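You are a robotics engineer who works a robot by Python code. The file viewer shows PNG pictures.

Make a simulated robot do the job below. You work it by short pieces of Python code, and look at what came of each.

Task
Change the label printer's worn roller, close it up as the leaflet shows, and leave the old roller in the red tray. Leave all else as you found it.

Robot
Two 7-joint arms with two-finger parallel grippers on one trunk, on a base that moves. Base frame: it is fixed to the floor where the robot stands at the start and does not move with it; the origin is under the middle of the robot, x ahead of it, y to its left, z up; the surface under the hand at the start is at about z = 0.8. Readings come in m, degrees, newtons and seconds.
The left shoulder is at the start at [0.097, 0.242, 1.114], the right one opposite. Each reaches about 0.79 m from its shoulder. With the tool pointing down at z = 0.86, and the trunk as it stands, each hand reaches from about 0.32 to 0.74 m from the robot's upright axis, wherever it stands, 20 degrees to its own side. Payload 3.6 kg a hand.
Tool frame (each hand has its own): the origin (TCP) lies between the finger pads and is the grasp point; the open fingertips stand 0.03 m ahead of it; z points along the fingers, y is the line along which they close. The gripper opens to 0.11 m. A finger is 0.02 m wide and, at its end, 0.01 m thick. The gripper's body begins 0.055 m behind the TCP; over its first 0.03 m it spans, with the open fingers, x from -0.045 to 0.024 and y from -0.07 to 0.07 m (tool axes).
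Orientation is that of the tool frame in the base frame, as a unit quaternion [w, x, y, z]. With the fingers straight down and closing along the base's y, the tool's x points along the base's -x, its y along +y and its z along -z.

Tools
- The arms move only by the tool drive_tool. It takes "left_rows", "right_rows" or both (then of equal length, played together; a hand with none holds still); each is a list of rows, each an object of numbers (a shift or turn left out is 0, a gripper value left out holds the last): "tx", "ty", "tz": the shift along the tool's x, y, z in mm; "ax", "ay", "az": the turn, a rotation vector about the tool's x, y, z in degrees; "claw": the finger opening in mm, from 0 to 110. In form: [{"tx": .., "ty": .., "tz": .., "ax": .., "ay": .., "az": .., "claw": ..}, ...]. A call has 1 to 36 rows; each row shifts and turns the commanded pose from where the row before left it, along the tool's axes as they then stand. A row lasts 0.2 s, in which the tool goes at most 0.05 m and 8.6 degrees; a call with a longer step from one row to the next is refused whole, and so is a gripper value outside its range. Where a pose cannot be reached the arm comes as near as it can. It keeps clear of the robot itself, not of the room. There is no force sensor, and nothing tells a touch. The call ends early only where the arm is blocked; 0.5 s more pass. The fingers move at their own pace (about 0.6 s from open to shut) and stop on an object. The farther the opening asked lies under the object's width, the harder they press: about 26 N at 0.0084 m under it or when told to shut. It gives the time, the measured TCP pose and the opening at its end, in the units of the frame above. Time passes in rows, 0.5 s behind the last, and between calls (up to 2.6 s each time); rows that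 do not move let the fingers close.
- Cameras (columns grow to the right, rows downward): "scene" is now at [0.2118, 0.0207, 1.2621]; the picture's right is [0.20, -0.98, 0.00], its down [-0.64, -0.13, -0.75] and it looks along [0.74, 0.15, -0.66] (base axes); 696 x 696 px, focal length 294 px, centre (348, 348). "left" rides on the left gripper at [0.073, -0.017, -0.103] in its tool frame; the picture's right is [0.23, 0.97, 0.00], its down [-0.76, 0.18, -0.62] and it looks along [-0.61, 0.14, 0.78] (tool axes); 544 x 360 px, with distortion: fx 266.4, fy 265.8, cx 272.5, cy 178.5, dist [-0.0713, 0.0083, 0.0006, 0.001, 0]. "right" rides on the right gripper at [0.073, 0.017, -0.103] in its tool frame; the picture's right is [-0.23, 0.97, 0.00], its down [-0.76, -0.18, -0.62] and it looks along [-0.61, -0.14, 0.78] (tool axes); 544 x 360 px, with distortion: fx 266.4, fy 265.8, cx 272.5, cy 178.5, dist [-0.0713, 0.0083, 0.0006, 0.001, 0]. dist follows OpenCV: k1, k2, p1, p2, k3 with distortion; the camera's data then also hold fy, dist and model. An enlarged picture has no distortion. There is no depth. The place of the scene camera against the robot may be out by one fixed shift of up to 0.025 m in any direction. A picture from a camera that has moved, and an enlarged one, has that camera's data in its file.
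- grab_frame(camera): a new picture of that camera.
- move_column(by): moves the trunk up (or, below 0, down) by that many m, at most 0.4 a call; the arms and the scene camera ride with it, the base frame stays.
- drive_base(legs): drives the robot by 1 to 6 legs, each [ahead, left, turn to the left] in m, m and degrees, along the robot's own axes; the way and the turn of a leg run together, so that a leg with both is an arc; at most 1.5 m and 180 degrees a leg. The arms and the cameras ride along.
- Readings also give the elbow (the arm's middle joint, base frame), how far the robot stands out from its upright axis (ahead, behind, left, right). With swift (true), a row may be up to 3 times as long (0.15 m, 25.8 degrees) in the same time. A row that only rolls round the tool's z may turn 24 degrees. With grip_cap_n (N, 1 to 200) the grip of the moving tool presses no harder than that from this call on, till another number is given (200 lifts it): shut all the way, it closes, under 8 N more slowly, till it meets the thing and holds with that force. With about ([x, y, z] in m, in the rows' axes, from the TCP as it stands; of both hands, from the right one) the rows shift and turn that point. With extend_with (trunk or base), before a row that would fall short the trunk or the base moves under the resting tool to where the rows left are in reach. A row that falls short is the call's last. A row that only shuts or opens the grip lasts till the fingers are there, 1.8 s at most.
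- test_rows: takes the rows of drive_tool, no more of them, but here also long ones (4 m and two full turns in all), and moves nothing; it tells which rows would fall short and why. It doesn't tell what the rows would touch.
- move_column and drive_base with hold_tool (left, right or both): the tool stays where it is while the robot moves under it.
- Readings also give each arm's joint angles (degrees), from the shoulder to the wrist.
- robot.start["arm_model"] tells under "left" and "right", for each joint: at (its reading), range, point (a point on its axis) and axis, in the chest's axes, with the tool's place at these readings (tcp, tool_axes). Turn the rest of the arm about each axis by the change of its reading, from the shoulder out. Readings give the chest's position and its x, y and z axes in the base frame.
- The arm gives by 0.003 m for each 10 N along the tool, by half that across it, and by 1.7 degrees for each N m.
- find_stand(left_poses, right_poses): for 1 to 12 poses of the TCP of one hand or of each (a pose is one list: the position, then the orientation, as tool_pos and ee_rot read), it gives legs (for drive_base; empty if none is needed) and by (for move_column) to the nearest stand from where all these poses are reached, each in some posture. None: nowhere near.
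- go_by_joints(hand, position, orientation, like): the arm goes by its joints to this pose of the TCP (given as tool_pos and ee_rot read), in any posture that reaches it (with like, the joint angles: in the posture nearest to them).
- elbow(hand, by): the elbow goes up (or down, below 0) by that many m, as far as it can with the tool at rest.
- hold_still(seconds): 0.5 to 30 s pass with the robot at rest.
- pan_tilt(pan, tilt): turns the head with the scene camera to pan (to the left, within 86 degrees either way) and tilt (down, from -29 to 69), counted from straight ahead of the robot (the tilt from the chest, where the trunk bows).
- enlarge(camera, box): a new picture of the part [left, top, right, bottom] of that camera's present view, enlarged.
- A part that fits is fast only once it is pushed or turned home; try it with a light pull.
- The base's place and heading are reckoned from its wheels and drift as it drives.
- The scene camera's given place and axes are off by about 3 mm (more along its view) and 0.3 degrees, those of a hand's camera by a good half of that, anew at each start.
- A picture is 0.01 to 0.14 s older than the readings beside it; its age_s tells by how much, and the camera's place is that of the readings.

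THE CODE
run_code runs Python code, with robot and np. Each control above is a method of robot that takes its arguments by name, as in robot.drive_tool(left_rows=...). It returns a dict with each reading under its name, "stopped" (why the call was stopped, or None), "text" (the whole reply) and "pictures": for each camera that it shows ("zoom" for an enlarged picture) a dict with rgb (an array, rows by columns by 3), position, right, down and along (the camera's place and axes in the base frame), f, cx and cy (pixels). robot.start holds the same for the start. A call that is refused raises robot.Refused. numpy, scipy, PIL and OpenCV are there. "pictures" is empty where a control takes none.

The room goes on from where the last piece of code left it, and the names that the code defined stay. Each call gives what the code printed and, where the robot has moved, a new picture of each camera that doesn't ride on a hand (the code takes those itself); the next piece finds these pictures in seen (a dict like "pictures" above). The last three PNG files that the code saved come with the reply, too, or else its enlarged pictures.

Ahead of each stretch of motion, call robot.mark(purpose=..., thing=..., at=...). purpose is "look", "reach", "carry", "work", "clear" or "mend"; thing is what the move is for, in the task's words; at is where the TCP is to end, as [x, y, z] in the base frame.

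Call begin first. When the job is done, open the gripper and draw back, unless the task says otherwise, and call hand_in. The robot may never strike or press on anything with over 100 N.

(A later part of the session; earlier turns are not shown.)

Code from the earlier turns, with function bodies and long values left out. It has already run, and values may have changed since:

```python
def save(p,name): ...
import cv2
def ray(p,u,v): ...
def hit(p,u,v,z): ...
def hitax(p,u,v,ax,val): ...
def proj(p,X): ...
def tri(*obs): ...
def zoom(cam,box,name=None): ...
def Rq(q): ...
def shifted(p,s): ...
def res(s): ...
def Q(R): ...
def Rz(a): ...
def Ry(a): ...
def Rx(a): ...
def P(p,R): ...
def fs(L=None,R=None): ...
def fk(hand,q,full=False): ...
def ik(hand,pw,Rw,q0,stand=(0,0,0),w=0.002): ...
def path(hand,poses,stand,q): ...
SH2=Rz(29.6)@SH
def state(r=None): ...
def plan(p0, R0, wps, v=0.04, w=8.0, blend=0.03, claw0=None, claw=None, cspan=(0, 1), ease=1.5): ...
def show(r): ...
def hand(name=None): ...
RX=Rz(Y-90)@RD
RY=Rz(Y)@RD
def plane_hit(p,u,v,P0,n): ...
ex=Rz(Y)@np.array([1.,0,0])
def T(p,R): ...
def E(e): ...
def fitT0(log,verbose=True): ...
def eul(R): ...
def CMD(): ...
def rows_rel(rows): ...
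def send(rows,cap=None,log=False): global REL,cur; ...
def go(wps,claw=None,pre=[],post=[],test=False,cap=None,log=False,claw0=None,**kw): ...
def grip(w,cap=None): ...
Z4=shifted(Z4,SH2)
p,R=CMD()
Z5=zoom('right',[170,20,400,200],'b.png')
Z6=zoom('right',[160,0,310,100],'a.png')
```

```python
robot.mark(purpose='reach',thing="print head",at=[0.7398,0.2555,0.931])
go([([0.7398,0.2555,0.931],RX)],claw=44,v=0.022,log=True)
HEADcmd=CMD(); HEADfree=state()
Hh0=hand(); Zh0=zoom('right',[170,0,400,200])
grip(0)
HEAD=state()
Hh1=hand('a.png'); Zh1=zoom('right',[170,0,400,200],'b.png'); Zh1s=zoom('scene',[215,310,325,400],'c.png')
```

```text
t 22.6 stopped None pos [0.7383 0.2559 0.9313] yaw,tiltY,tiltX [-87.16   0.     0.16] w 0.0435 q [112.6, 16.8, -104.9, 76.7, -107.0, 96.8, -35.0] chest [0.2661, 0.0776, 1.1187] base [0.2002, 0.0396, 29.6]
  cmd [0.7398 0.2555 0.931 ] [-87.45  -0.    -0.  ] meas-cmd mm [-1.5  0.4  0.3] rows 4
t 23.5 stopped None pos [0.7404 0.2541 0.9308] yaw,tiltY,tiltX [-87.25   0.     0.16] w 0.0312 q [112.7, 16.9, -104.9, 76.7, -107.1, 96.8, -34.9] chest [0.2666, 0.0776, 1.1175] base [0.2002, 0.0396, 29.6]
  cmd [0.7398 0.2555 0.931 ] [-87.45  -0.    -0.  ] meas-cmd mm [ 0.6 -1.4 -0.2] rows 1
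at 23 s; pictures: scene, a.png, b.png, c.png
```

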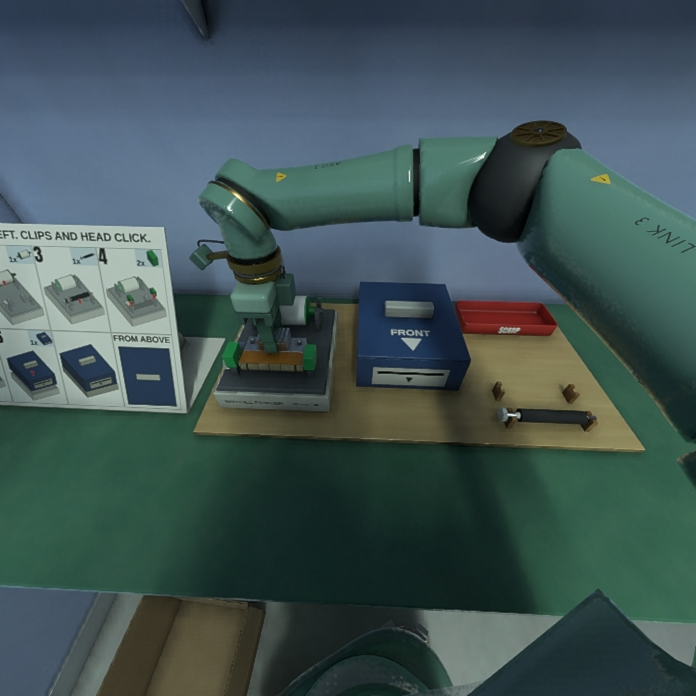

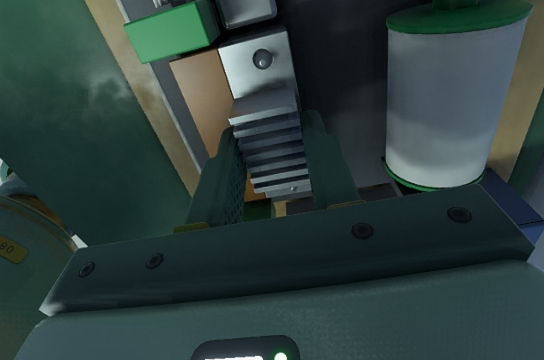

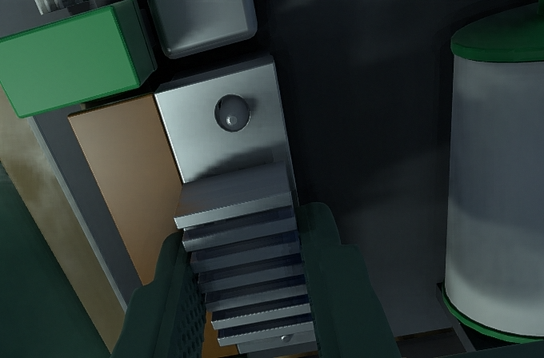

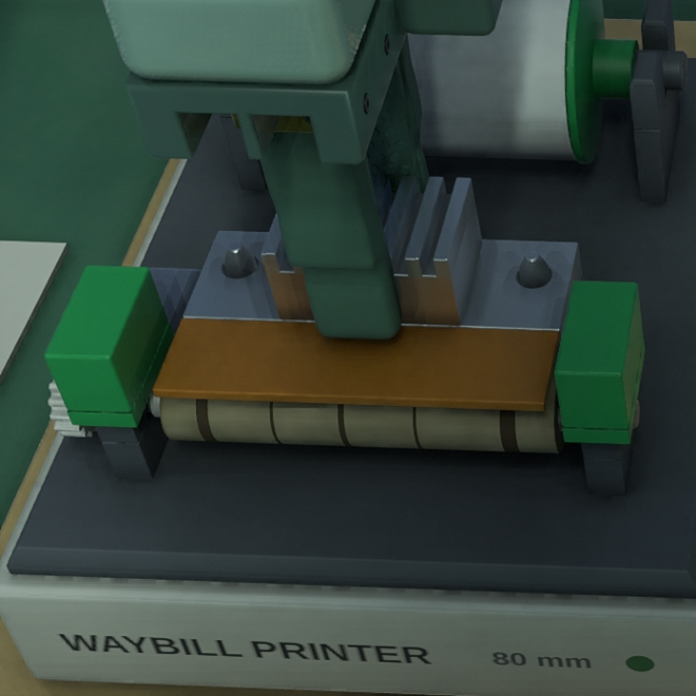

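```python
robot.mark(purpose='work',thing="print head",at=[0.7398,0.2555,0.965])
p,R=CMD()
go([(p+[0,0,0.034],R)],v=0.006,ease=1.5)
Hh2=hand('a.png'); Zh2=zoom('right',[170,0,400,200],'b.png'); Zh2s=zoom('scene',[215,300,325,400],'c.png')
```

```text
t 25.3 stopped None pos [0.7388 0.257  0.9649] yaw,tiltY,tiltX [-8.741e+01  2.400e-01  8.000e-02] w 0.0312 q [116.2, 16.5, -104.4, 75.8, -105.4, 100.3, -37.1] chest [0.2664, 0.0775, 1.1175] base [0.2002, 0.0396, 29.6]
  cmd [0.7398 0.2555 0.965 ] [-87.45  -0.    -0.  ] meas-cmd mm [-1.   1.5 -0.1] rows 8
at 25 s; pictures: scene, a.png, b.png, c.png
```

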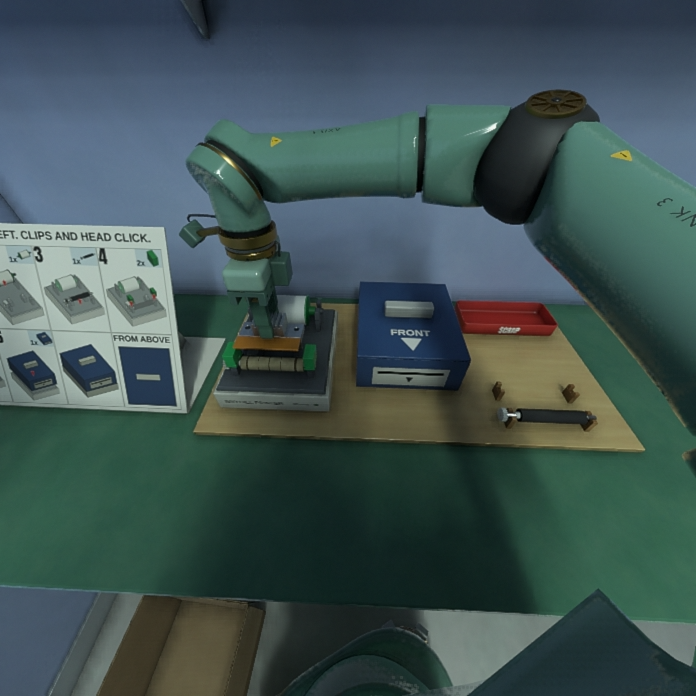

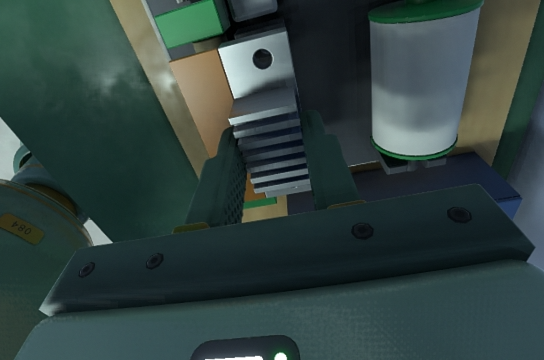

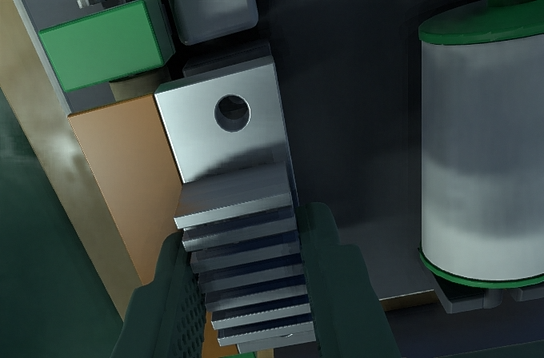

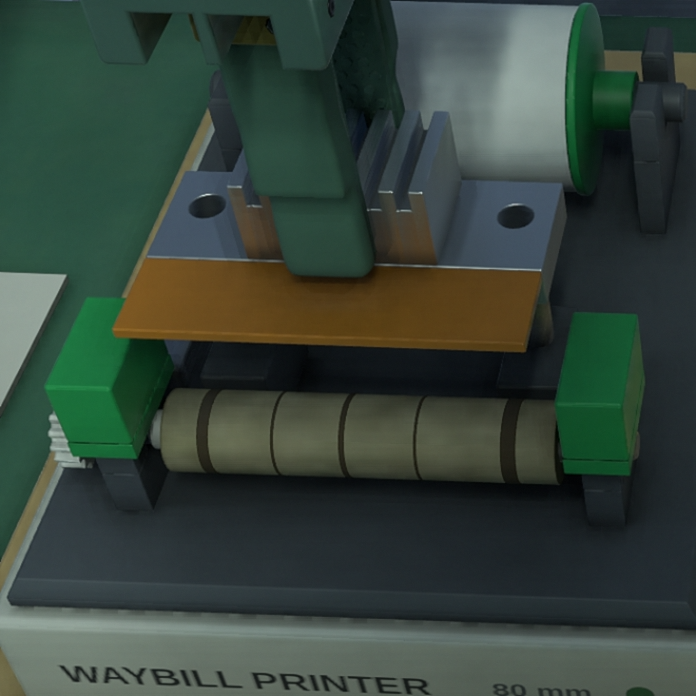

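```python
Zt=shifted(zoom('scene',[280,315,320,365],'a.png'),SH2)
def vert(p,u,v,xy):
    o,d=ray(p,u,v); xy=np.array(xy[:2]); t=((xy-o[:2])@d[:2])/(d[:2]@d[:2]); return o+t*d
for z in (0.931,0.921,0.917,0.913): print(z,proj(Zt,[0.7601,0.2067,z]).round(),proj(Zt,[0.7265,0.2052,z]).round())
print(Zt['rgb'].shape)
```

```text
0.931 [412. 109.] [370. 300.]
0.921 [420. 172.] [380. 364.]
0.917 [424. 197.] [383. 389.]
0.913 [427. 222.] [387. 414.]
(696, 696, 3)
at 25 s; pictures: a.png
```

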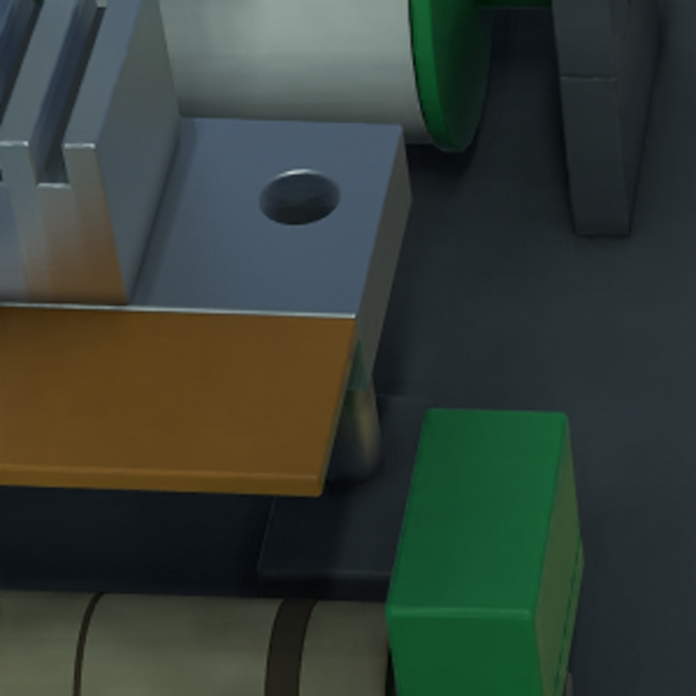

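```python
robot.mark(purpose='carry',thing="print head",at=[0.675,0.04,0.856])
p,R=CMD()
go([([p[0],p[1],0.99],R),([0.675,0.04,0.975],R),([0.675,0.04,0.862],R)],blend=[0.02,0.04],v=0.04,log=True)
go([([0.675,0.04,0.8552],R)],v=0.005,ease=0.6)
Hh3=hand('a.png'); Z=zoom('scene',[360,360,460,450],'b.png')
```

```text
t 28.0 stopped None pos [0.6742 0.0414 0.8611] yaw,tiltY,tiltX [-8.741e+01  2.400e-01  8.000e-02] w 0.0312 q [110.7, 55.6, -113.1, 126.0, -121.6, 88.1, -18.6] chest [0.2642, 0.0759, 1.12] base [0.2001, 0.0396, 29.6]
  cmd [0.675 0.04  0.862] [-87.45  -0.    -0.  ] meas-cmd mm [-0.8  1.4 -0.9] rows 11
t 28.7 stopped None pos [0.6749 0.0412 0.8551] yaw,tiltY,tiltX [-8.741e+01 -8.000e-02  8.000e-02] w 0.0312 q [109.9, 55.5, -113.4, 125.8, -122.4, 87.4, -18.2] chest [0.2639, 0.076, 1.12] base [0.2002, 0.0396, 29.6]
  cmd [0.675  0.04   0.8552] [-87.45  -0.    -0.  ] meas-cmd mm [-0.1  1.2 -0.1] rows 2
at 29 s; pictures: scene, a.png, b.png
```

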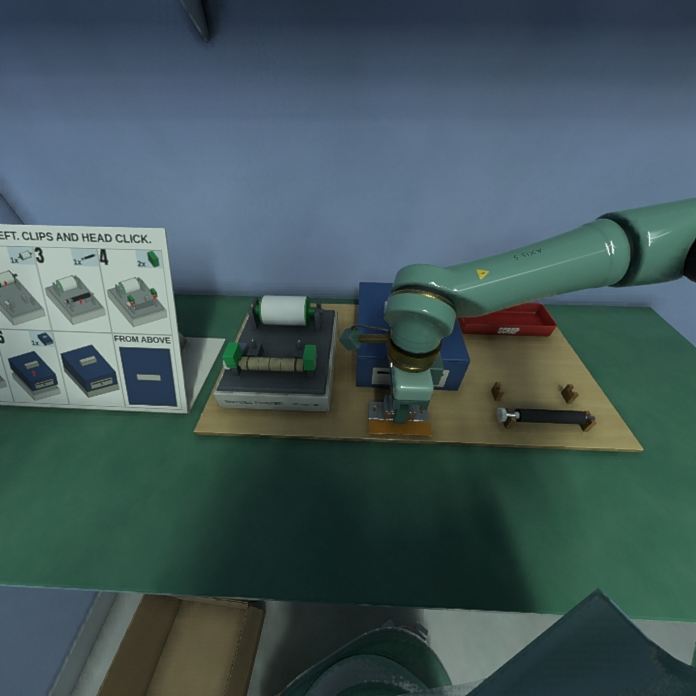

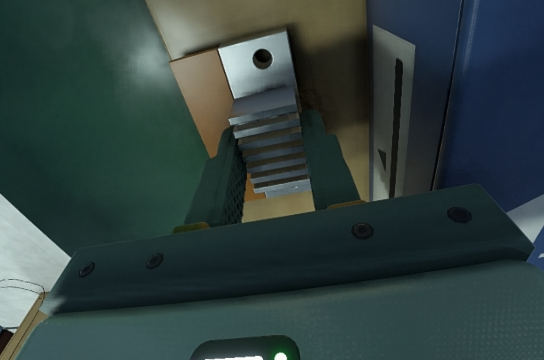

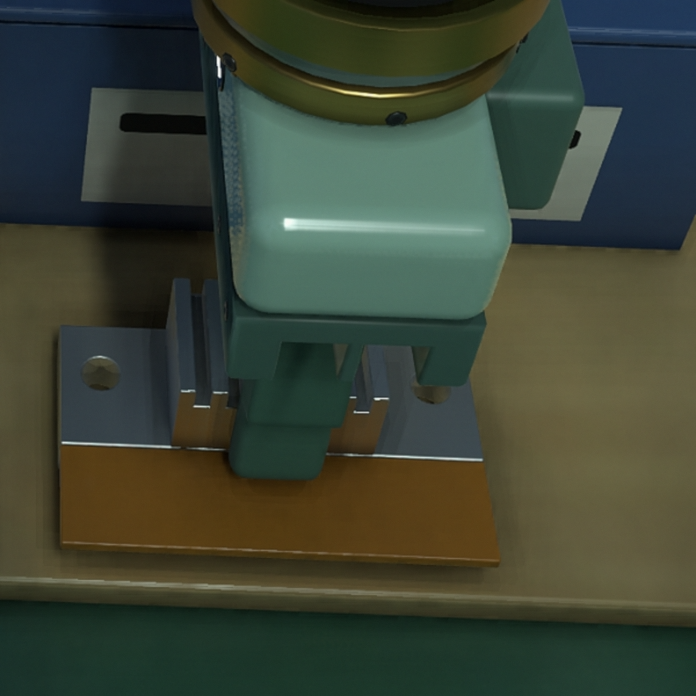

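```python
HEADPARKcmd=CMD()
Zp0=zoom('right',[170,0,400,200])
robot.mark(purpose='clear',thing="print head",at=[0.675,0.04,0.93])
grip(44)
Zp1=zoom('right',[170,0,400,200],'a.png')
Z9=shifted(zoom('scene',[215,320,325,400],'b.png'),SH2)
Z10=shifted(zoom('scene',[215,332,265,382],'c.png'),SH2)
def ncc(a,b,box,s=25):
    x0,y0,x1,y1=box; A=cv2.cvtColor(a['rgb'].astype(np.uint8),cv2.COLOR_RGB2GRAY).astype(np.float32); Bb=cv2.cvtColor(b['rgb'].astype(np.uint8),cv2.COLOR_RGB2GRAY).astype(np.float32)
    X0,Y0=max(0,x0-s),max(0,y0-s)
    m=cv2.matchTemplate(Bb[Y0:y1+s,X0:x1+s],A[y0:y1,x0:x1],cv2.TM_CCOEFF_NORMED); j,i=np.unravel_index(m.argmax(),m.shape)
    def sub(l,c,r_): 
        d=l-2*c+r_; return 0 if d==0 else 0.5*(l-r_)/d
    dx=sub(*m[j,i-1:i+2]) if 0<i<m.shape[1]-1 else 0; dy=sub(*m[j-1:j+2,i]) if 0<j<m.shape[0]-1 else 0
    return round(float(i+dx+X0-x0),2),round(float(j+dy+Y0-y0),2),round(float(m.max()),3)
print(Zp0['f'],ncc(Zh1,Zp0,(140,50,290,170)),ncc(Zh1,Zp1,(140,50,290,170)),ncc(Zh0,Zh1,(140,50,290,170)))
```

```text
t 29.4 stopped None pos [0.6745 0.0396 0.8533] yaw,tiltY,tiltX [-8.741e+01 -8.000e-02  8.000e-02] w 0.0441 q [109.7, 55.4, -113.4, 125.8, -122.5, 87.4, -18.0] chest [0.2642, 0.0758, 1.1199] base [0.2002, 0.0396, 29.6]
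  cmd [0.675  0.04   0.8552] [-87.45  -0.    -0.  ] meas-cmd mm [-0.5 -0.4 -1.9] rows 1
454.5 (0.04, 0.29, 0.873) (1.78, 1.43, 0.867) (-5.88, -0.7, 0.993)
at 29 s; pictures: scene, a.png, b.png, c.png
```

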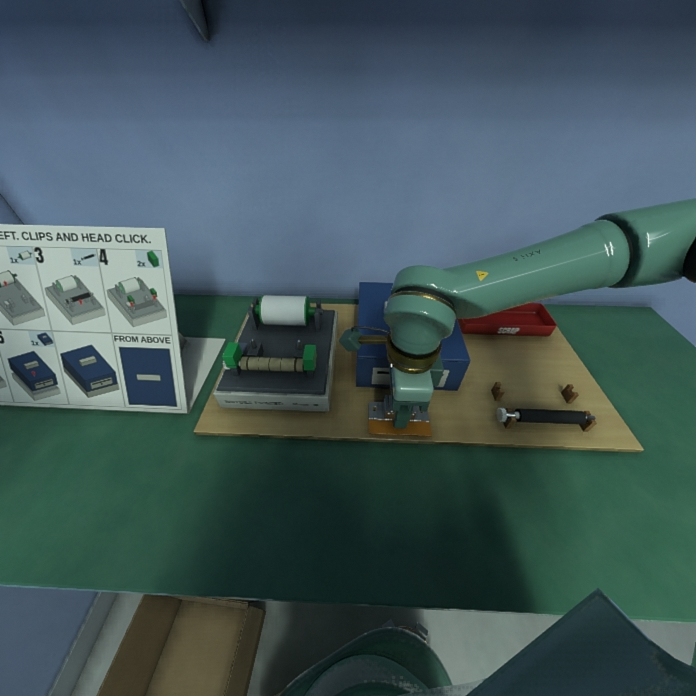

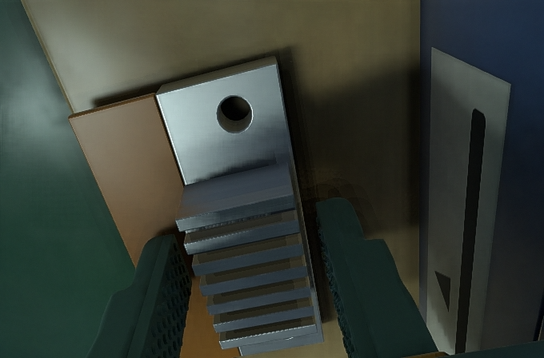

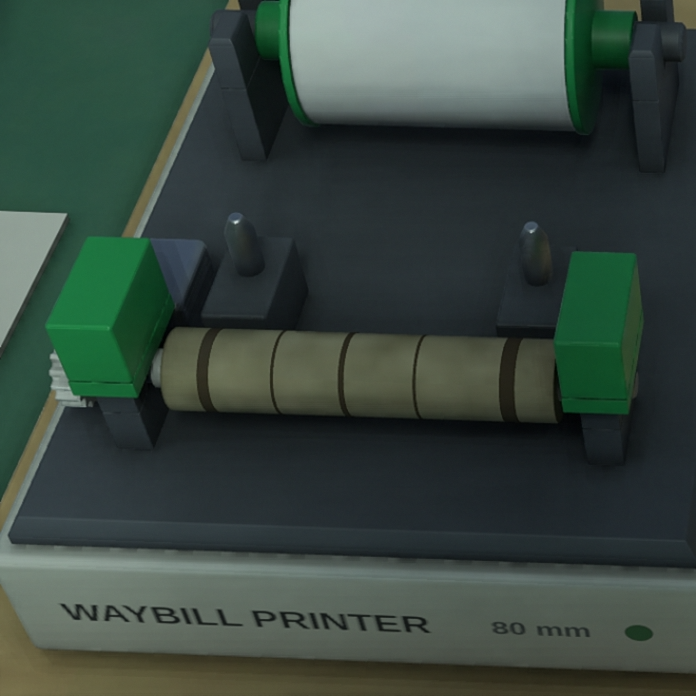

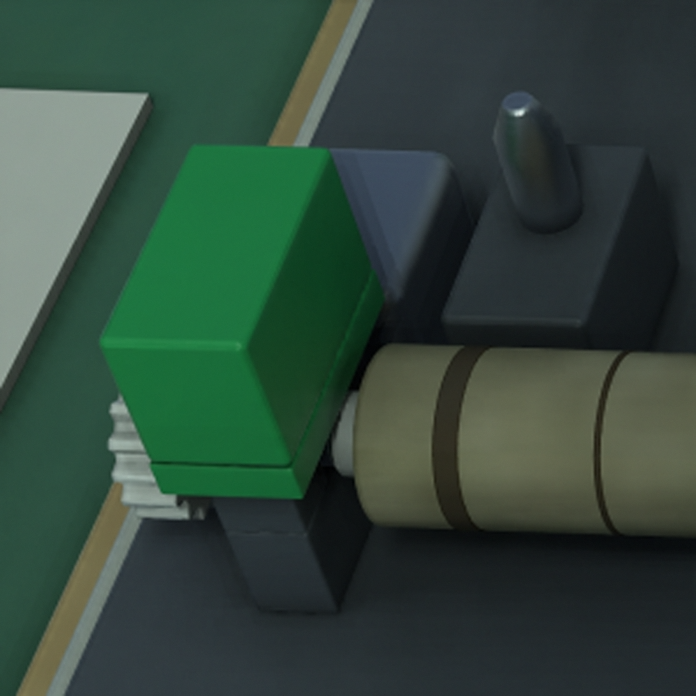

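```python
zc=0.9135
cl=np.array([hit(Z10,*uv,zc) for uv in [(101,341),(246,344),(328,148),(193,146)]]); print('L',cl.round(4),cl.mean(0).round(4))
cr=np.array([hit(Z9,*uv,zc) for uv in [(554,343),(625,345),(636,254),(572,252)]]); print('R',cr.round(4),cr.mean(0).round(4))
print('L hand',[hit(Z6,*uv,zc).round(4) for uv in [(51,27),(91,135),(268,90)]], [hit(Zh2,*uv,zc).round(4) for uv in [(39,32),(63,92),(164,67)]])
print(tri((Z10,101,341),(Z6,51,27)),tri((Z10,246,344),(Z6,91,135)),tri((Z10,328,148),(Z6,268,90)))
print('clip bottom',vert(Z10,303,498,cl[1]),vert(Z10,290,465,cl[1]),vert(Z9,629,414,cr[1]))
print('pins',[hit(Z9,*uv,0.9036).round(4) for uv in [(236,216),(531,225)]])
# roller silhouette
ax0=(cl.mean(0)+cr.mean(0))/2; print('mid',ax0, np.degrees(np.arctan2(*(cl.mean(0)-cr.mean(0))[[1,0]]))-90)
for uv in [(380,334),(380,417),(380,375)]: print(plane_hit(Z9,*uv,ax0,ex).round(4))
print('table',plane_hit(shifted(Z,SH2),350,594,[0.627,0.04,0.81],ex),hit(shifted(Z,SH2),350,594,0.81))
Zs=shifted(Z,SH2); e0=hit(Zs,350,594,0.81); print(vert(Zs,349,614,e0))
```

```text
L [[0.6904 0.3257 0.9135]
 [0.6913 0.3092 0.9135]
 [0.723  0.311  0.9135]
 [0.7221 0.327  0.9135]] [0.7067 0.3182 0.9135]
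R [[0.695  0.1992 0.9135]
 [0.6957 0.1818 0.9135]
 [0.7275 0.1842 0.9135]
 [0.7269 0.2007 0.9135]] [0.7113 0.1915 0.9135]
L hand [array([0.6903, 0.3247, 0.9135]), array([0.6905, 0.3084, 0.9135]), array([0.7233, 0.3095, 0.9135])] [array([0.691 , 0.3251, 0.9135]), array([0.691 , 0.309 , 0.9135]), array([0.7239, 0.3098, 0.9135])]
(array([0.6902, 0.325 , 0.9139]), [0.0004, 0.0004]) (array([0.6907, 0.3086, 0.9143]), [0.0001, 0.0001]) (array([0.7229, 0.3101, 0.914 ]), [0.0007, 0.0007])
clip bottom [0.6909961  0.30966413 0.88758005] [0.69101493 0.30963675 0.89334871] [0.69546559 0.18282506 0.88786909]
pins [array([0.7432, 0.2967, 0.9036]), array([0.7462, 0.2165, 0.9036])]
mid [0.70899046 0.25484748 0.9135    ] 2.0782306442335567
[0.7092 0.2493 0.8972]
[0.709  0.2551 0.8641]
[0.7091 0.2521 0.8812]
table [0.62776653 0.0227882  0.80983203] [0.62767564 0.02281925 0.81      ]
[0.62731404 0.02177567 0.80125336]
at 29 s; pictures: none, as the robot has not moved
```

```python
robot.mark(purpose='reach',thing="right clip",at=[0.7113,0.1915,0.928])
p,R=CMD()
wp=[([p[0],p[1],0.955],R),([0.7113,0.1915,0.985],RY),([0.7113,0.1915,0.965],RY)]
go(wp,claw=34,cspan=(0.4,1),blend=[0.045,0.012],test=True)
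go(wp,claw=34,cspan=(0.4,1),blend=[0.045,0.012],log=True)
H3=hand('a.png'); Z11=zoom('right',[200,50,380,180],'b.png')
```

```text
15 every row is in reach
t 33.0 stopped None pos [0.7098 0.1923 0.9651] yaw,tiltY,tiltX [ 2.64  0.23 -0.12] w 0.0337 q [121.3, 27.9, -108.6, 96.2, -102.6, 94.9, -117.5] chest [0.2642, 0.076, 1.1199] base [0.2002, 0.0396, 29.6]
  cmd [0.7113 0.1915 0.965 ] [ 2.55 -0.   -0.  ] meas-cmd mm [-1.5  0.8  0.1] rows 15
at 33 s; pictures: scene, a.png, b.png
```

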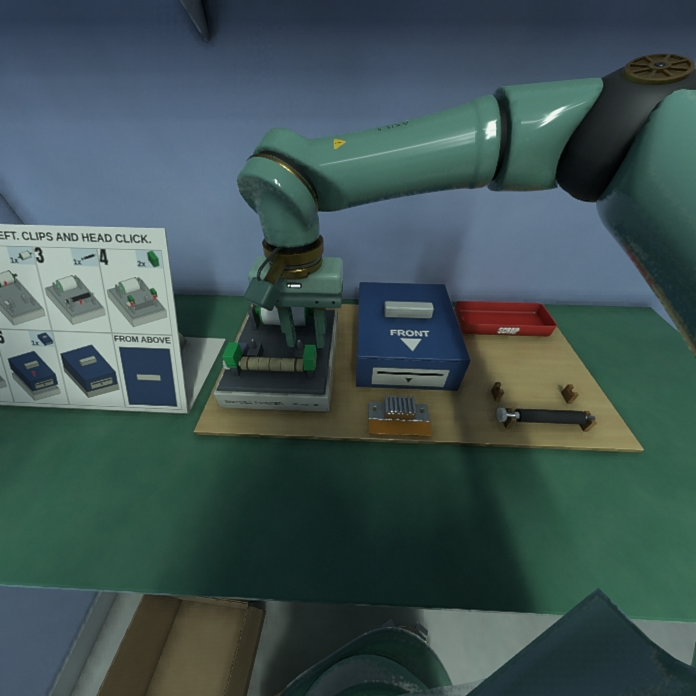

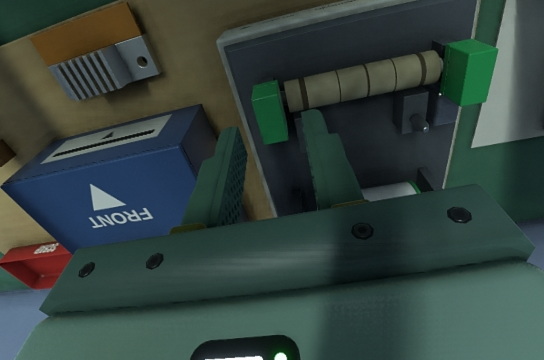

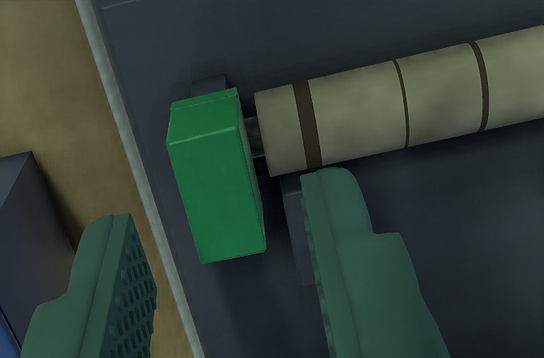

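```python
c=np.array([hit(Z11,*uv,0.914) for uv in [(166,144),(237,128),(267,250),(200,264)]]); print(c.round(4),c.mean(0).round(4))
print(tri((Z11,166,144),(Z5,188,339)),tri((Z11,200,264),(Z5,257,328)))
Z12=zoom('right',[400,20,520,140],'c.png')
cc=c.mean(0)
if np.linalg.norm(cc[:2]-[0.7113,0.1915])<0.003:
    tgt=[(cc[0]+0.7113)/2,(cc[1]+0.1915)/2,0.928]
    go([(tgt,RY)],claw=30,v=0.016,log=True)
    CRcmd=CMD(); CRfree=state(); Zr0=zoom('right',[200,70,380,200])
    grip(0); CR=state(); Zr1=zoom('right',[200,70,380,200],'a.png'); Zr1s=zoom('scene',[280,330,340,390],'b.png')
```

```text
[[0.6963 0.1818 0.914 ]
 [0.6956 0.1982 0.914 ]
 [0.7274 0.2002 0.914 ]
 [0.7284 0.183  0.914 ]] [0.7119 0.1908 0.914 ]
(array([0.6964, 0.1819, 0.9131]), [0.0003, 0.0003]) (array([0.7286, 0.183 , 0.9134]), [0.0002, 0.0002])
t 34.1 stopped None pos [0.7099 0.1924 0.9285] yaw,tiltY,tiltX [ 2.52 -0.23 -0.11] w 0.0305 q [117.4, 27.9, -109.8, 96.9, -105.0, 91.0, -114.6] chest [0.2642, 0.076, 1.1199] base [0.2002, 0.0396, 29.6]
  cmd [0.7116 0.1912 0.928 ] [ 2.55 -0.   -0.  ] meas-cmd mm [-1.7  1.2  0.5] rows 4
t 34.8 stopped None pos [0.7113 0.1915 0.9269] yaw,tiltY,tiltX [ 2.41 -0.   -0.23] w 0.0158 q [117.4, 27.8, -109.9, 96.8, -105.0, 91.2, -114.7] chest [0.2642, 0.0757, 1.1199] base [0.2002, 0.0396, 29.6]
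  cmd [0.7116 0.1912 0.928 ] [ 2.55 -0.   -0.  ] meas-cmd mm [-0.3  0.3 -1.1] rows 1
at 35 s; pictures: scene, c.png, a.png, b.png
```

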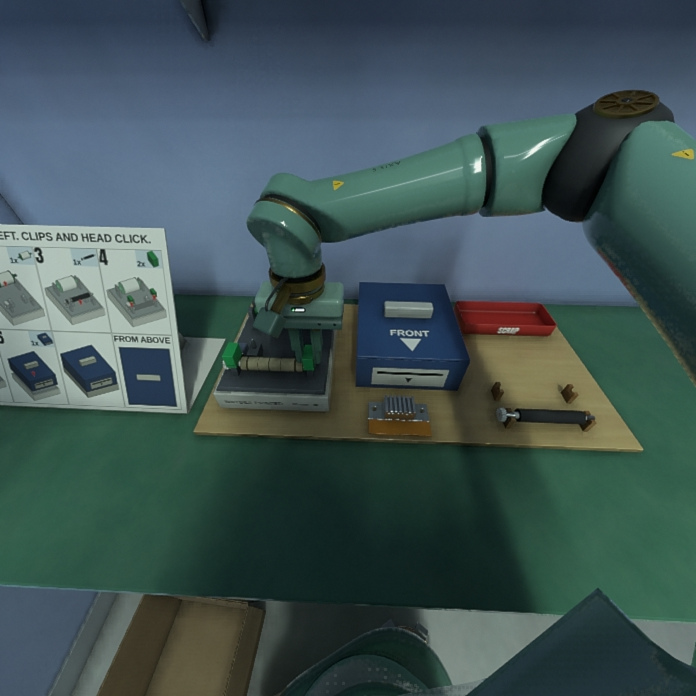

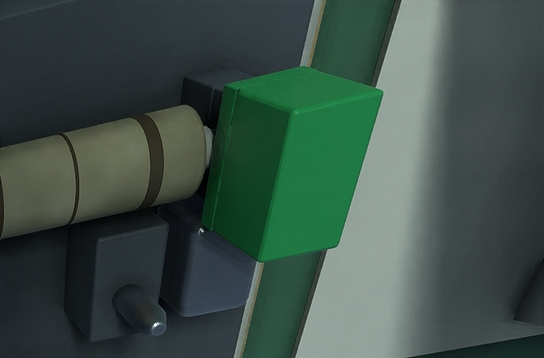

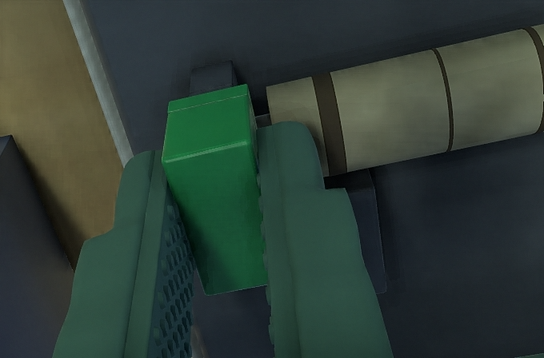

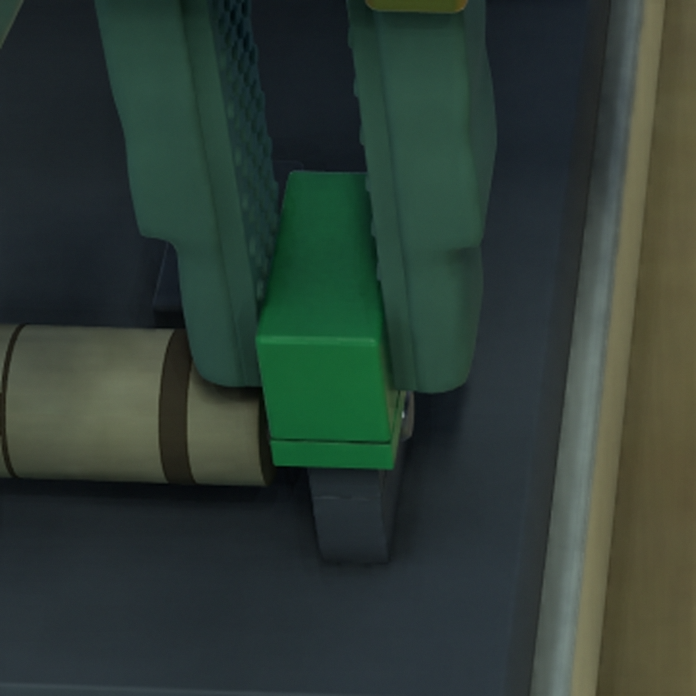

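```python
robot.mark(purpose='work',thing="right clip",at=[0.7116,0.1912,0.956])
p,R=CMD()
go([(p+[0,0,0.028],R)],v=0.006,ease=1.5)
CRup=state()
Zr2=zoom('right',[200,70,380,200],'a.png'); Zr2s=zoom('scene',[280,325,340,385],'b.png')
print(ncc(Zr1,Zr2,(170,105,250,180)))
```

```text
t 36.4 stopped None pos [0.7107 0.1918 0.956 ] yaw,tiltY,tiltX [ 2.41 -0.   -0.11] w 0.0158 q [120.5, 28.0, -108.9, 96.6, -103.3, 94.0, -116.7] chest [0.2643, 0.076, 1.1199] base [0.2002, 0.0396, 29.6]
  cmd [0.7116 0.1912 0.956 ] [ 2.55 -0.   -0.  ] meas-cmd mm [-0.9  0.6 -0. ] rows 7
(0.05, 0.01, 0.98)
at 36 s; pictures: scene, a.png, b.png
```

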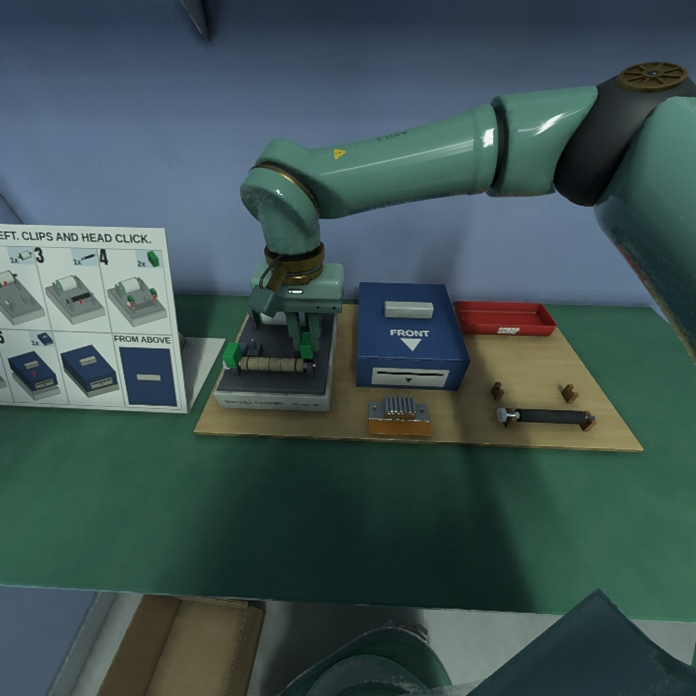

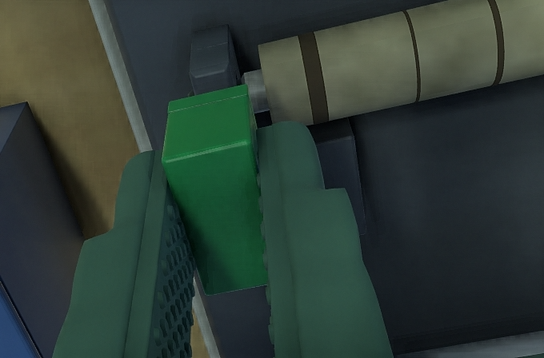

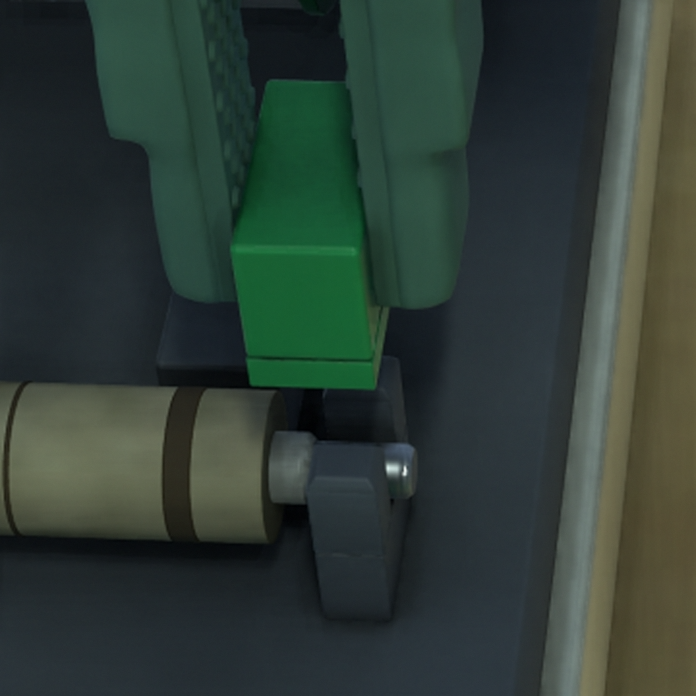

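```python
robot.mark(purpose='carry',thing="right clip",at=[0.58,0.19,0.84])
wp=[([0.58,0.19,0.96],RY),([0.58,0.19,0.846],RY)]
post=[{'tz':3.0},{'tz':2.7}]
go(wp,blend=0.06,post=post,test=True)
go(wp,blend=0.06,post=post)
Zr3=zoom('right',[200,70,380,200],'a.png'); Z=zoom('scene',[280,430,360,510],'b.png')
print(ncc(Zr1,Zr3,(170,105,250,180)))
```

```text
10 every row is in reach
t 38.8 stopped None pos [0.5793 0.1909 0.8396] yaw,tiltY,tiltX [ 2.64 -0.12 -0.11] w 0.0158 q [108.3, 20.5, -112.5, 115.4, -117.4, 82.1, -81.9] chest [0.2659, 0.0763, 1.1194] base [0.2002, 0.0396, 29.6]
  cmd [0.58   0.19   0.8403] [ 2.55 -0.   -0.  ] meas-cmd mm [-0.7  0.9 -0.7] rows 10
(6.53, -2.33, 0.438)
at 39 s; pictures: scene, a.png, b.png
```

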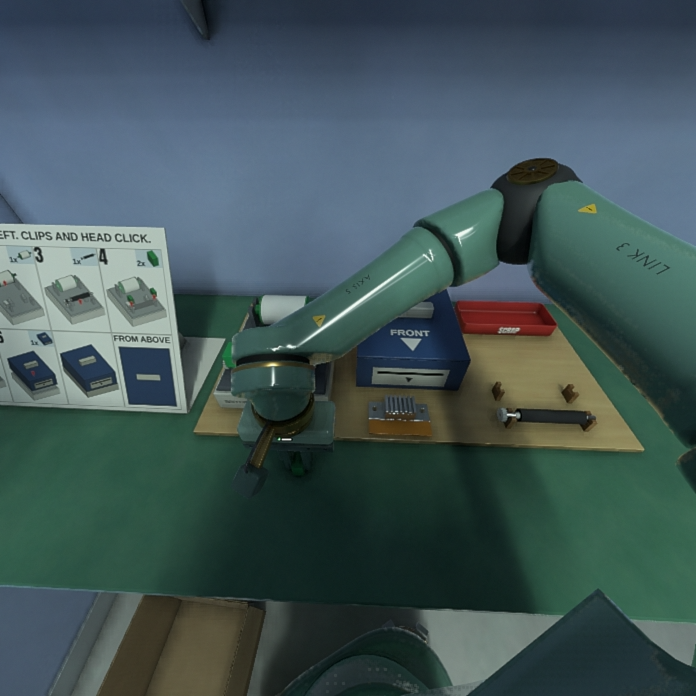

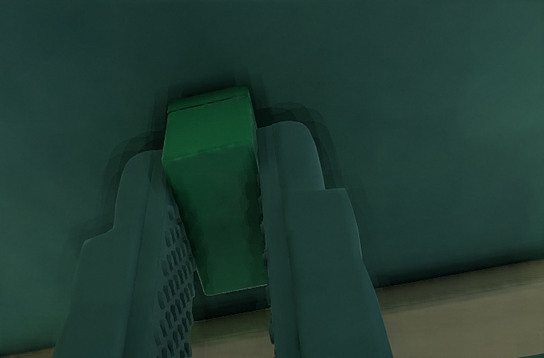

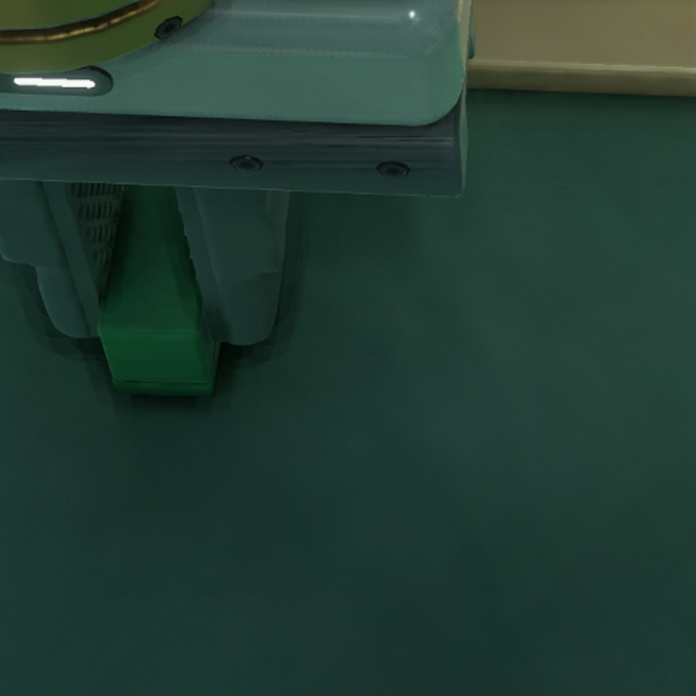

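```python
CRPARKcmd=CMD(); CRPARK=state()
robot.mark(purpose='clear',thing="right clip",at=[0.58,0.19,0.9])
grip(32)
Zr4=zoom('right',[200,70,380,200],'a.png')
print(ncc(Zr3,Zr4,(165,85,252,170)))
c=np.array([hit(Z12,*uv,0.914) for uv in [(293,110),(384,91),(338,246),(261,263)]]); print(c.round(4),c.mean(0).round(4))
```

```text
t 39.6 stopped None pos [0.5797 0.1913 0.8392] yaw,tiltY,tiltX [ 2.64 -0.   -0.11] w 0.0316 q [108.3, 20.5, -112.6, 115.3, -117.3, 82.1, -82.0] chest [0.2659, 0.0763, 1.1193] base [0.2002, 0.0396, 29.6]
  cmd [0.58   0.19   0.8403] [ 2.55 -0.   -0.  ] meas-cmd mm [-0.3  1.3 -1.1] rows 1
(-0.2, 0.36, 0.919)
[[0.6897 0.3087 0.914 ]
 [0.6893 0.3253 0.914 ]
 [0.7214 0.3268 0.914 ]
 [0.7225 0.3109 0.914 ]] [0.7057 0.3179 0.914 ]
at 40 s; pictures: scene, a.png
```

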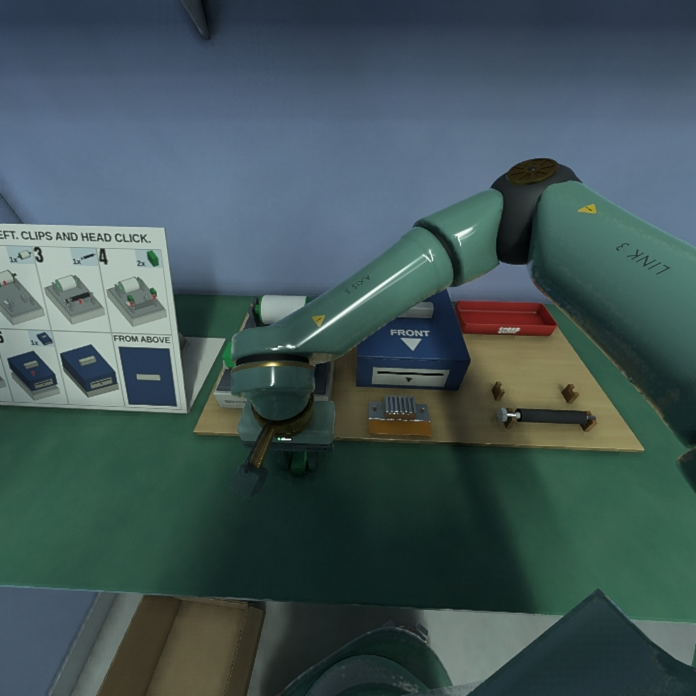

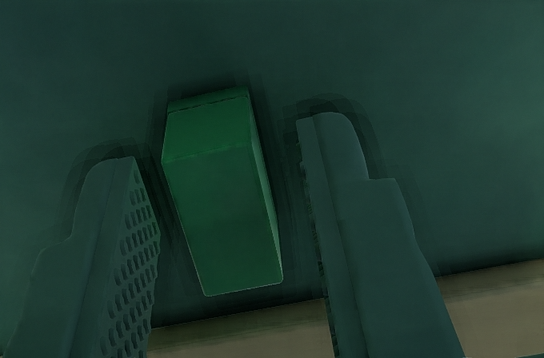

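```python
robot.mark(purpose='reach',thing="left clip",at=[0.7065,0.3175,0.928])
p,R=CMD()
wp=[([p[0],p[1],0.93],RY),([0.69,0.30,0.985],RY),([0.7065,0.3175,0.98],RY),([0.7065,0.3175,0.962],RY)]
wp=[([p[0],p[1],0.945],RY),([0.7065,0.3175,0.985],RY),([0.7065,0.3175,0.962],RY)]
go(wp,blend=[0.05,0.015],log=True)
H4=hand('a.png'); Z13=zoom('right',[200,50,380,180],'b.png')
```

```text
t 41.8 stopped None pos [0.7059 0.3181 0.9631] yaw,tiltY,tiltX [2.64 0.   0.11] w 0.0316 q [117.5, 3.6, -108.5, 64.9, -98.4, 97.5, -125.4] chest [0.2661, 0.0762, 1.1193] base [0.2002, 0.0396, 29.6]
  cmd [0.7065 0.3175 0.962 ] [ 2.55 -0.   -0.  ] meas-cmd mm [-0.6  0.6  1.1] rows 9
at 42 s; pictures: scene, a.png, b.png
```

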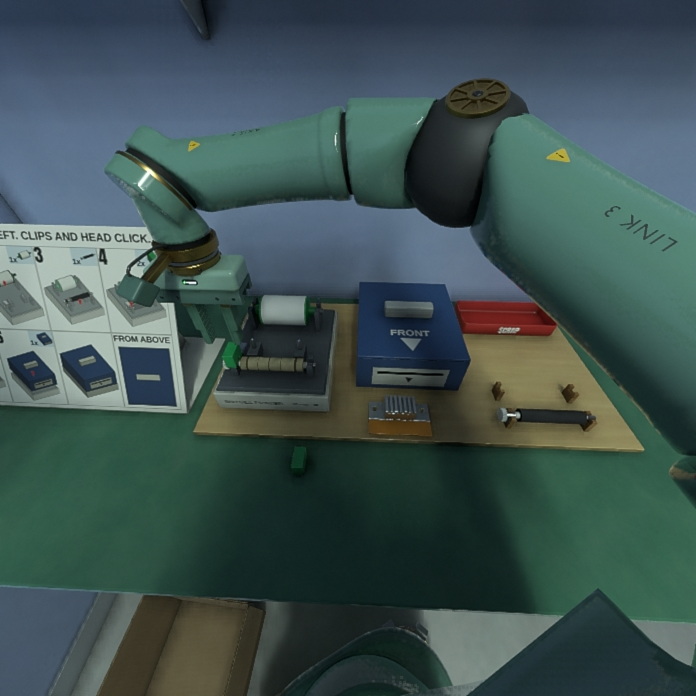

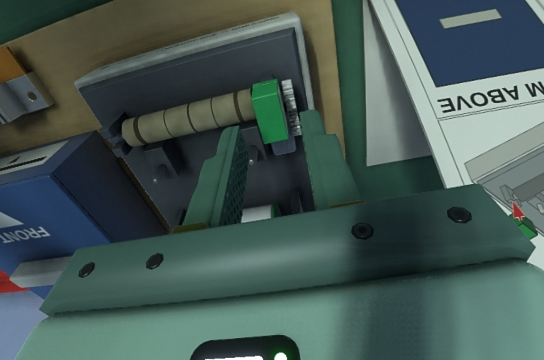

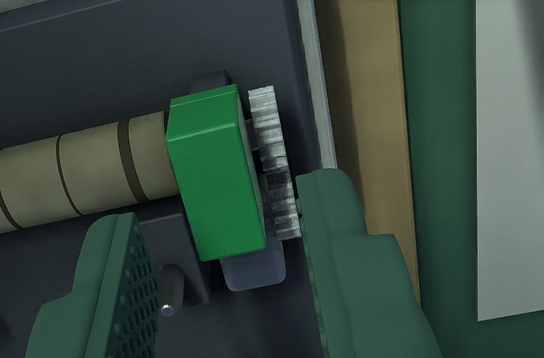

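```python
c=np.array([hit(Z13,*uv,0.914) for uv in [(166,141),(236,125),(266,248),(198,262)]]); print(c.round(4),c.mean(0).round(4))
print('gear', [hit(Z13,*uv,0.885).round(4) for uv in [(248,90),(273,86),(262,172),(288,170),(301,238)]])
cc=c.mean(0)
if np.linalg.norm(cc[:2]-[0.7065,0.3175])<0.003:
    tgt=[(cc[0]+0.7065)/2,(cc[1]+0.3175)/2,0.928]
    go([(tgt,RY)],claw=28,v=0.016,log=True)
    CLcmd=CMD(); CLfree=state(); Zl0=zoom('right',[200,70,380,200])
    grip(0); CL=state(); Zl1=zoom('right',[200,70,380,200],'a.png'); Zl1s=zoom('scene',[205,330,265,390],'b.png')
```

```text
[[0.6907 0.3074 0.914 ]
 [0.69   0.3234 0.914 ]
 [0.7218 0.3253 0.914 ]
 [0.7227 0.308  0.914 ]] [0.7063 0.316  0.914 ]
gear [array([0.6925, 0.3264, 0.885 ]), array([0.6927, 0.3328, 0.885 ]), array([0.715 , 0.3266, 0.885 ]), array([0.7157, 0.3336, 0.885 ]), array([0.7372, 0.3347, 0.885 ])]
t 43.1 stopped None pos [0.7045 0.3177 0.9276] yaw,tiltY,tiltX [ 2.64  0.   -0.  ] w 0.0286 q [113.9, 3.8, -109.3, 65.8, -99.7, 93.7, -122.8] chest [0.2659, 0.0763, 1.1194] base [0.2002, 0.0396, 29.6]
  cmd [0.7064 0.3168 0.928 ] [ 2.55 -0.   -0.  ] meas-cmd mm [-1.9  0.9 -0.4] rows 4
t 43.7 stopped None pos [0.7068 0.316  0.928 ] yaw,tiltY,tiltX [ 2.52 -0.01 -0.23] w 0.016 q [113.9, 3.7, -109.4, 65.6, -99.7, 93.9, -123.0] chest [0.2659, 0.0761, 1.1194] base [0.2002, 0.0396, 29.6]
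  cmd [0.7064 0.3168 0.928 ] [ 2.55 -0.   -0.  ] meas-cmd mm [ 0.4 -0.8 -0. ] rows 1
at 44 s; pictures: scene, a.png, b.png
```

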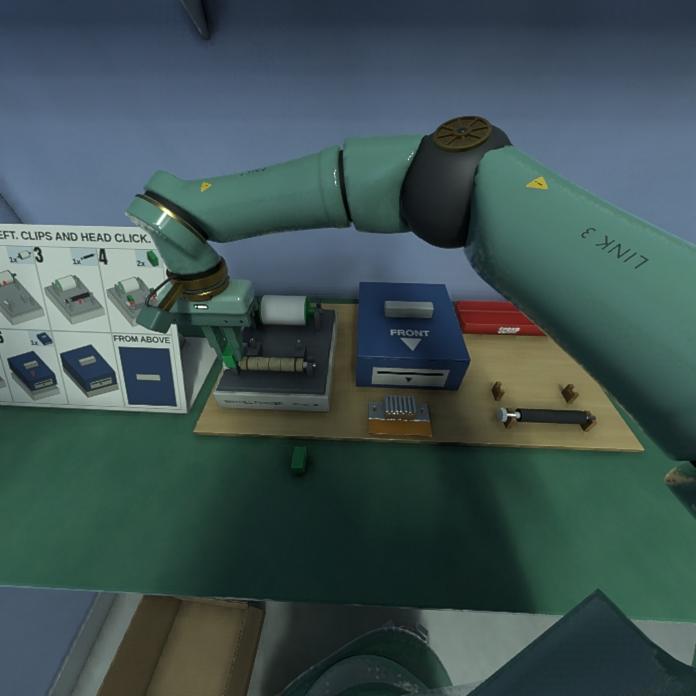

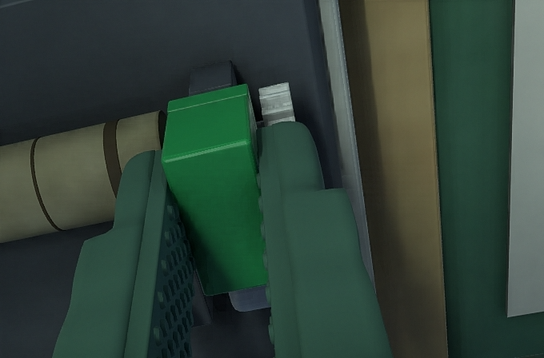

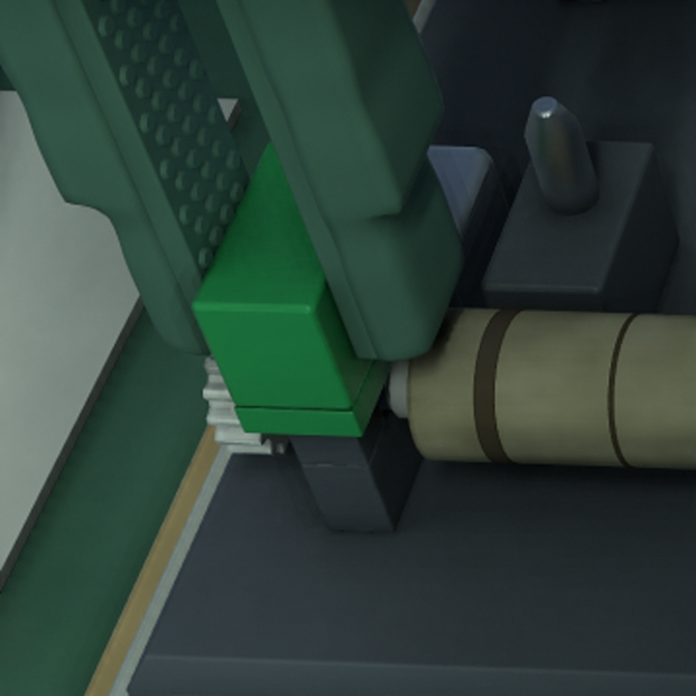

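```python
robot.mark(purpose='work',thing="left clip",at=[0.7064,0.3168,0.956])
p,R=CMD()
go([(p+[0,0,0.028],R)],v=0.006,ease=1.5)
CLup=state()
Zl2=zoom('right',[200,70,380,200],'a.png'); Zl2s=zoom('scene',[205,325,265,385],'b.png')
m=ncc(Zl1,Zl2,(170,105,250,180)); print(m)
if abs(m[0])<1.5 and abs(m[1])<1.5 and m[2]>0.8:
    robot.mark(purpose='carry',thing="left clip",at=[0.575,0.285,0.84])
    go([([0.575,0.285,0.96],RY),([0.575,0.285,0.846],RY)],blend=0.06,post=[{'tz':3.0},{'tz':2.7}])
    Zl3=zoom('right',[200,70,380,200],'c.png')
```

```text
t 45.6 stopped None pos [0.7045 0.3176 0.9553] yaw,tiltY,tiltX [ 2.75 -0.   -0.11] w 0.016 q [116.9, 3.9, -108.7, 65.7, -98.6, 96.5, -124.6] chest [0.266, 0.0764, 1.1193] base [0.2002, 0.0396, 29.6]
  cmd [0.7064 0.3168 0.956 ] [ 2.55 -0.   -0.  ] meas-cmd mm [-1.9  0.8 -0.7] rows 7
(-0.06, -0.02, 0.968)
t 47.8 stopped None pos [0.5753 0.2864 0.8406] yaw,tiltY,tiltX [ 2.52  0.   -0.  ] w 0.016 q [107.3, 4.6, -111.1, 94.0, -109.7, 81.9, -88.7] chest [0.2659, 0.0764, 1.1194] base [0.2001, 0.0396, 29.6]
  cmd [0.575  0.285  0.8403] [ 2.55 -0.   -0.  ] meas-cmd mm [0.3 1.4 0.3] rows 10
at 48 s; pictures: scene, a.png, b.png, c.png
```

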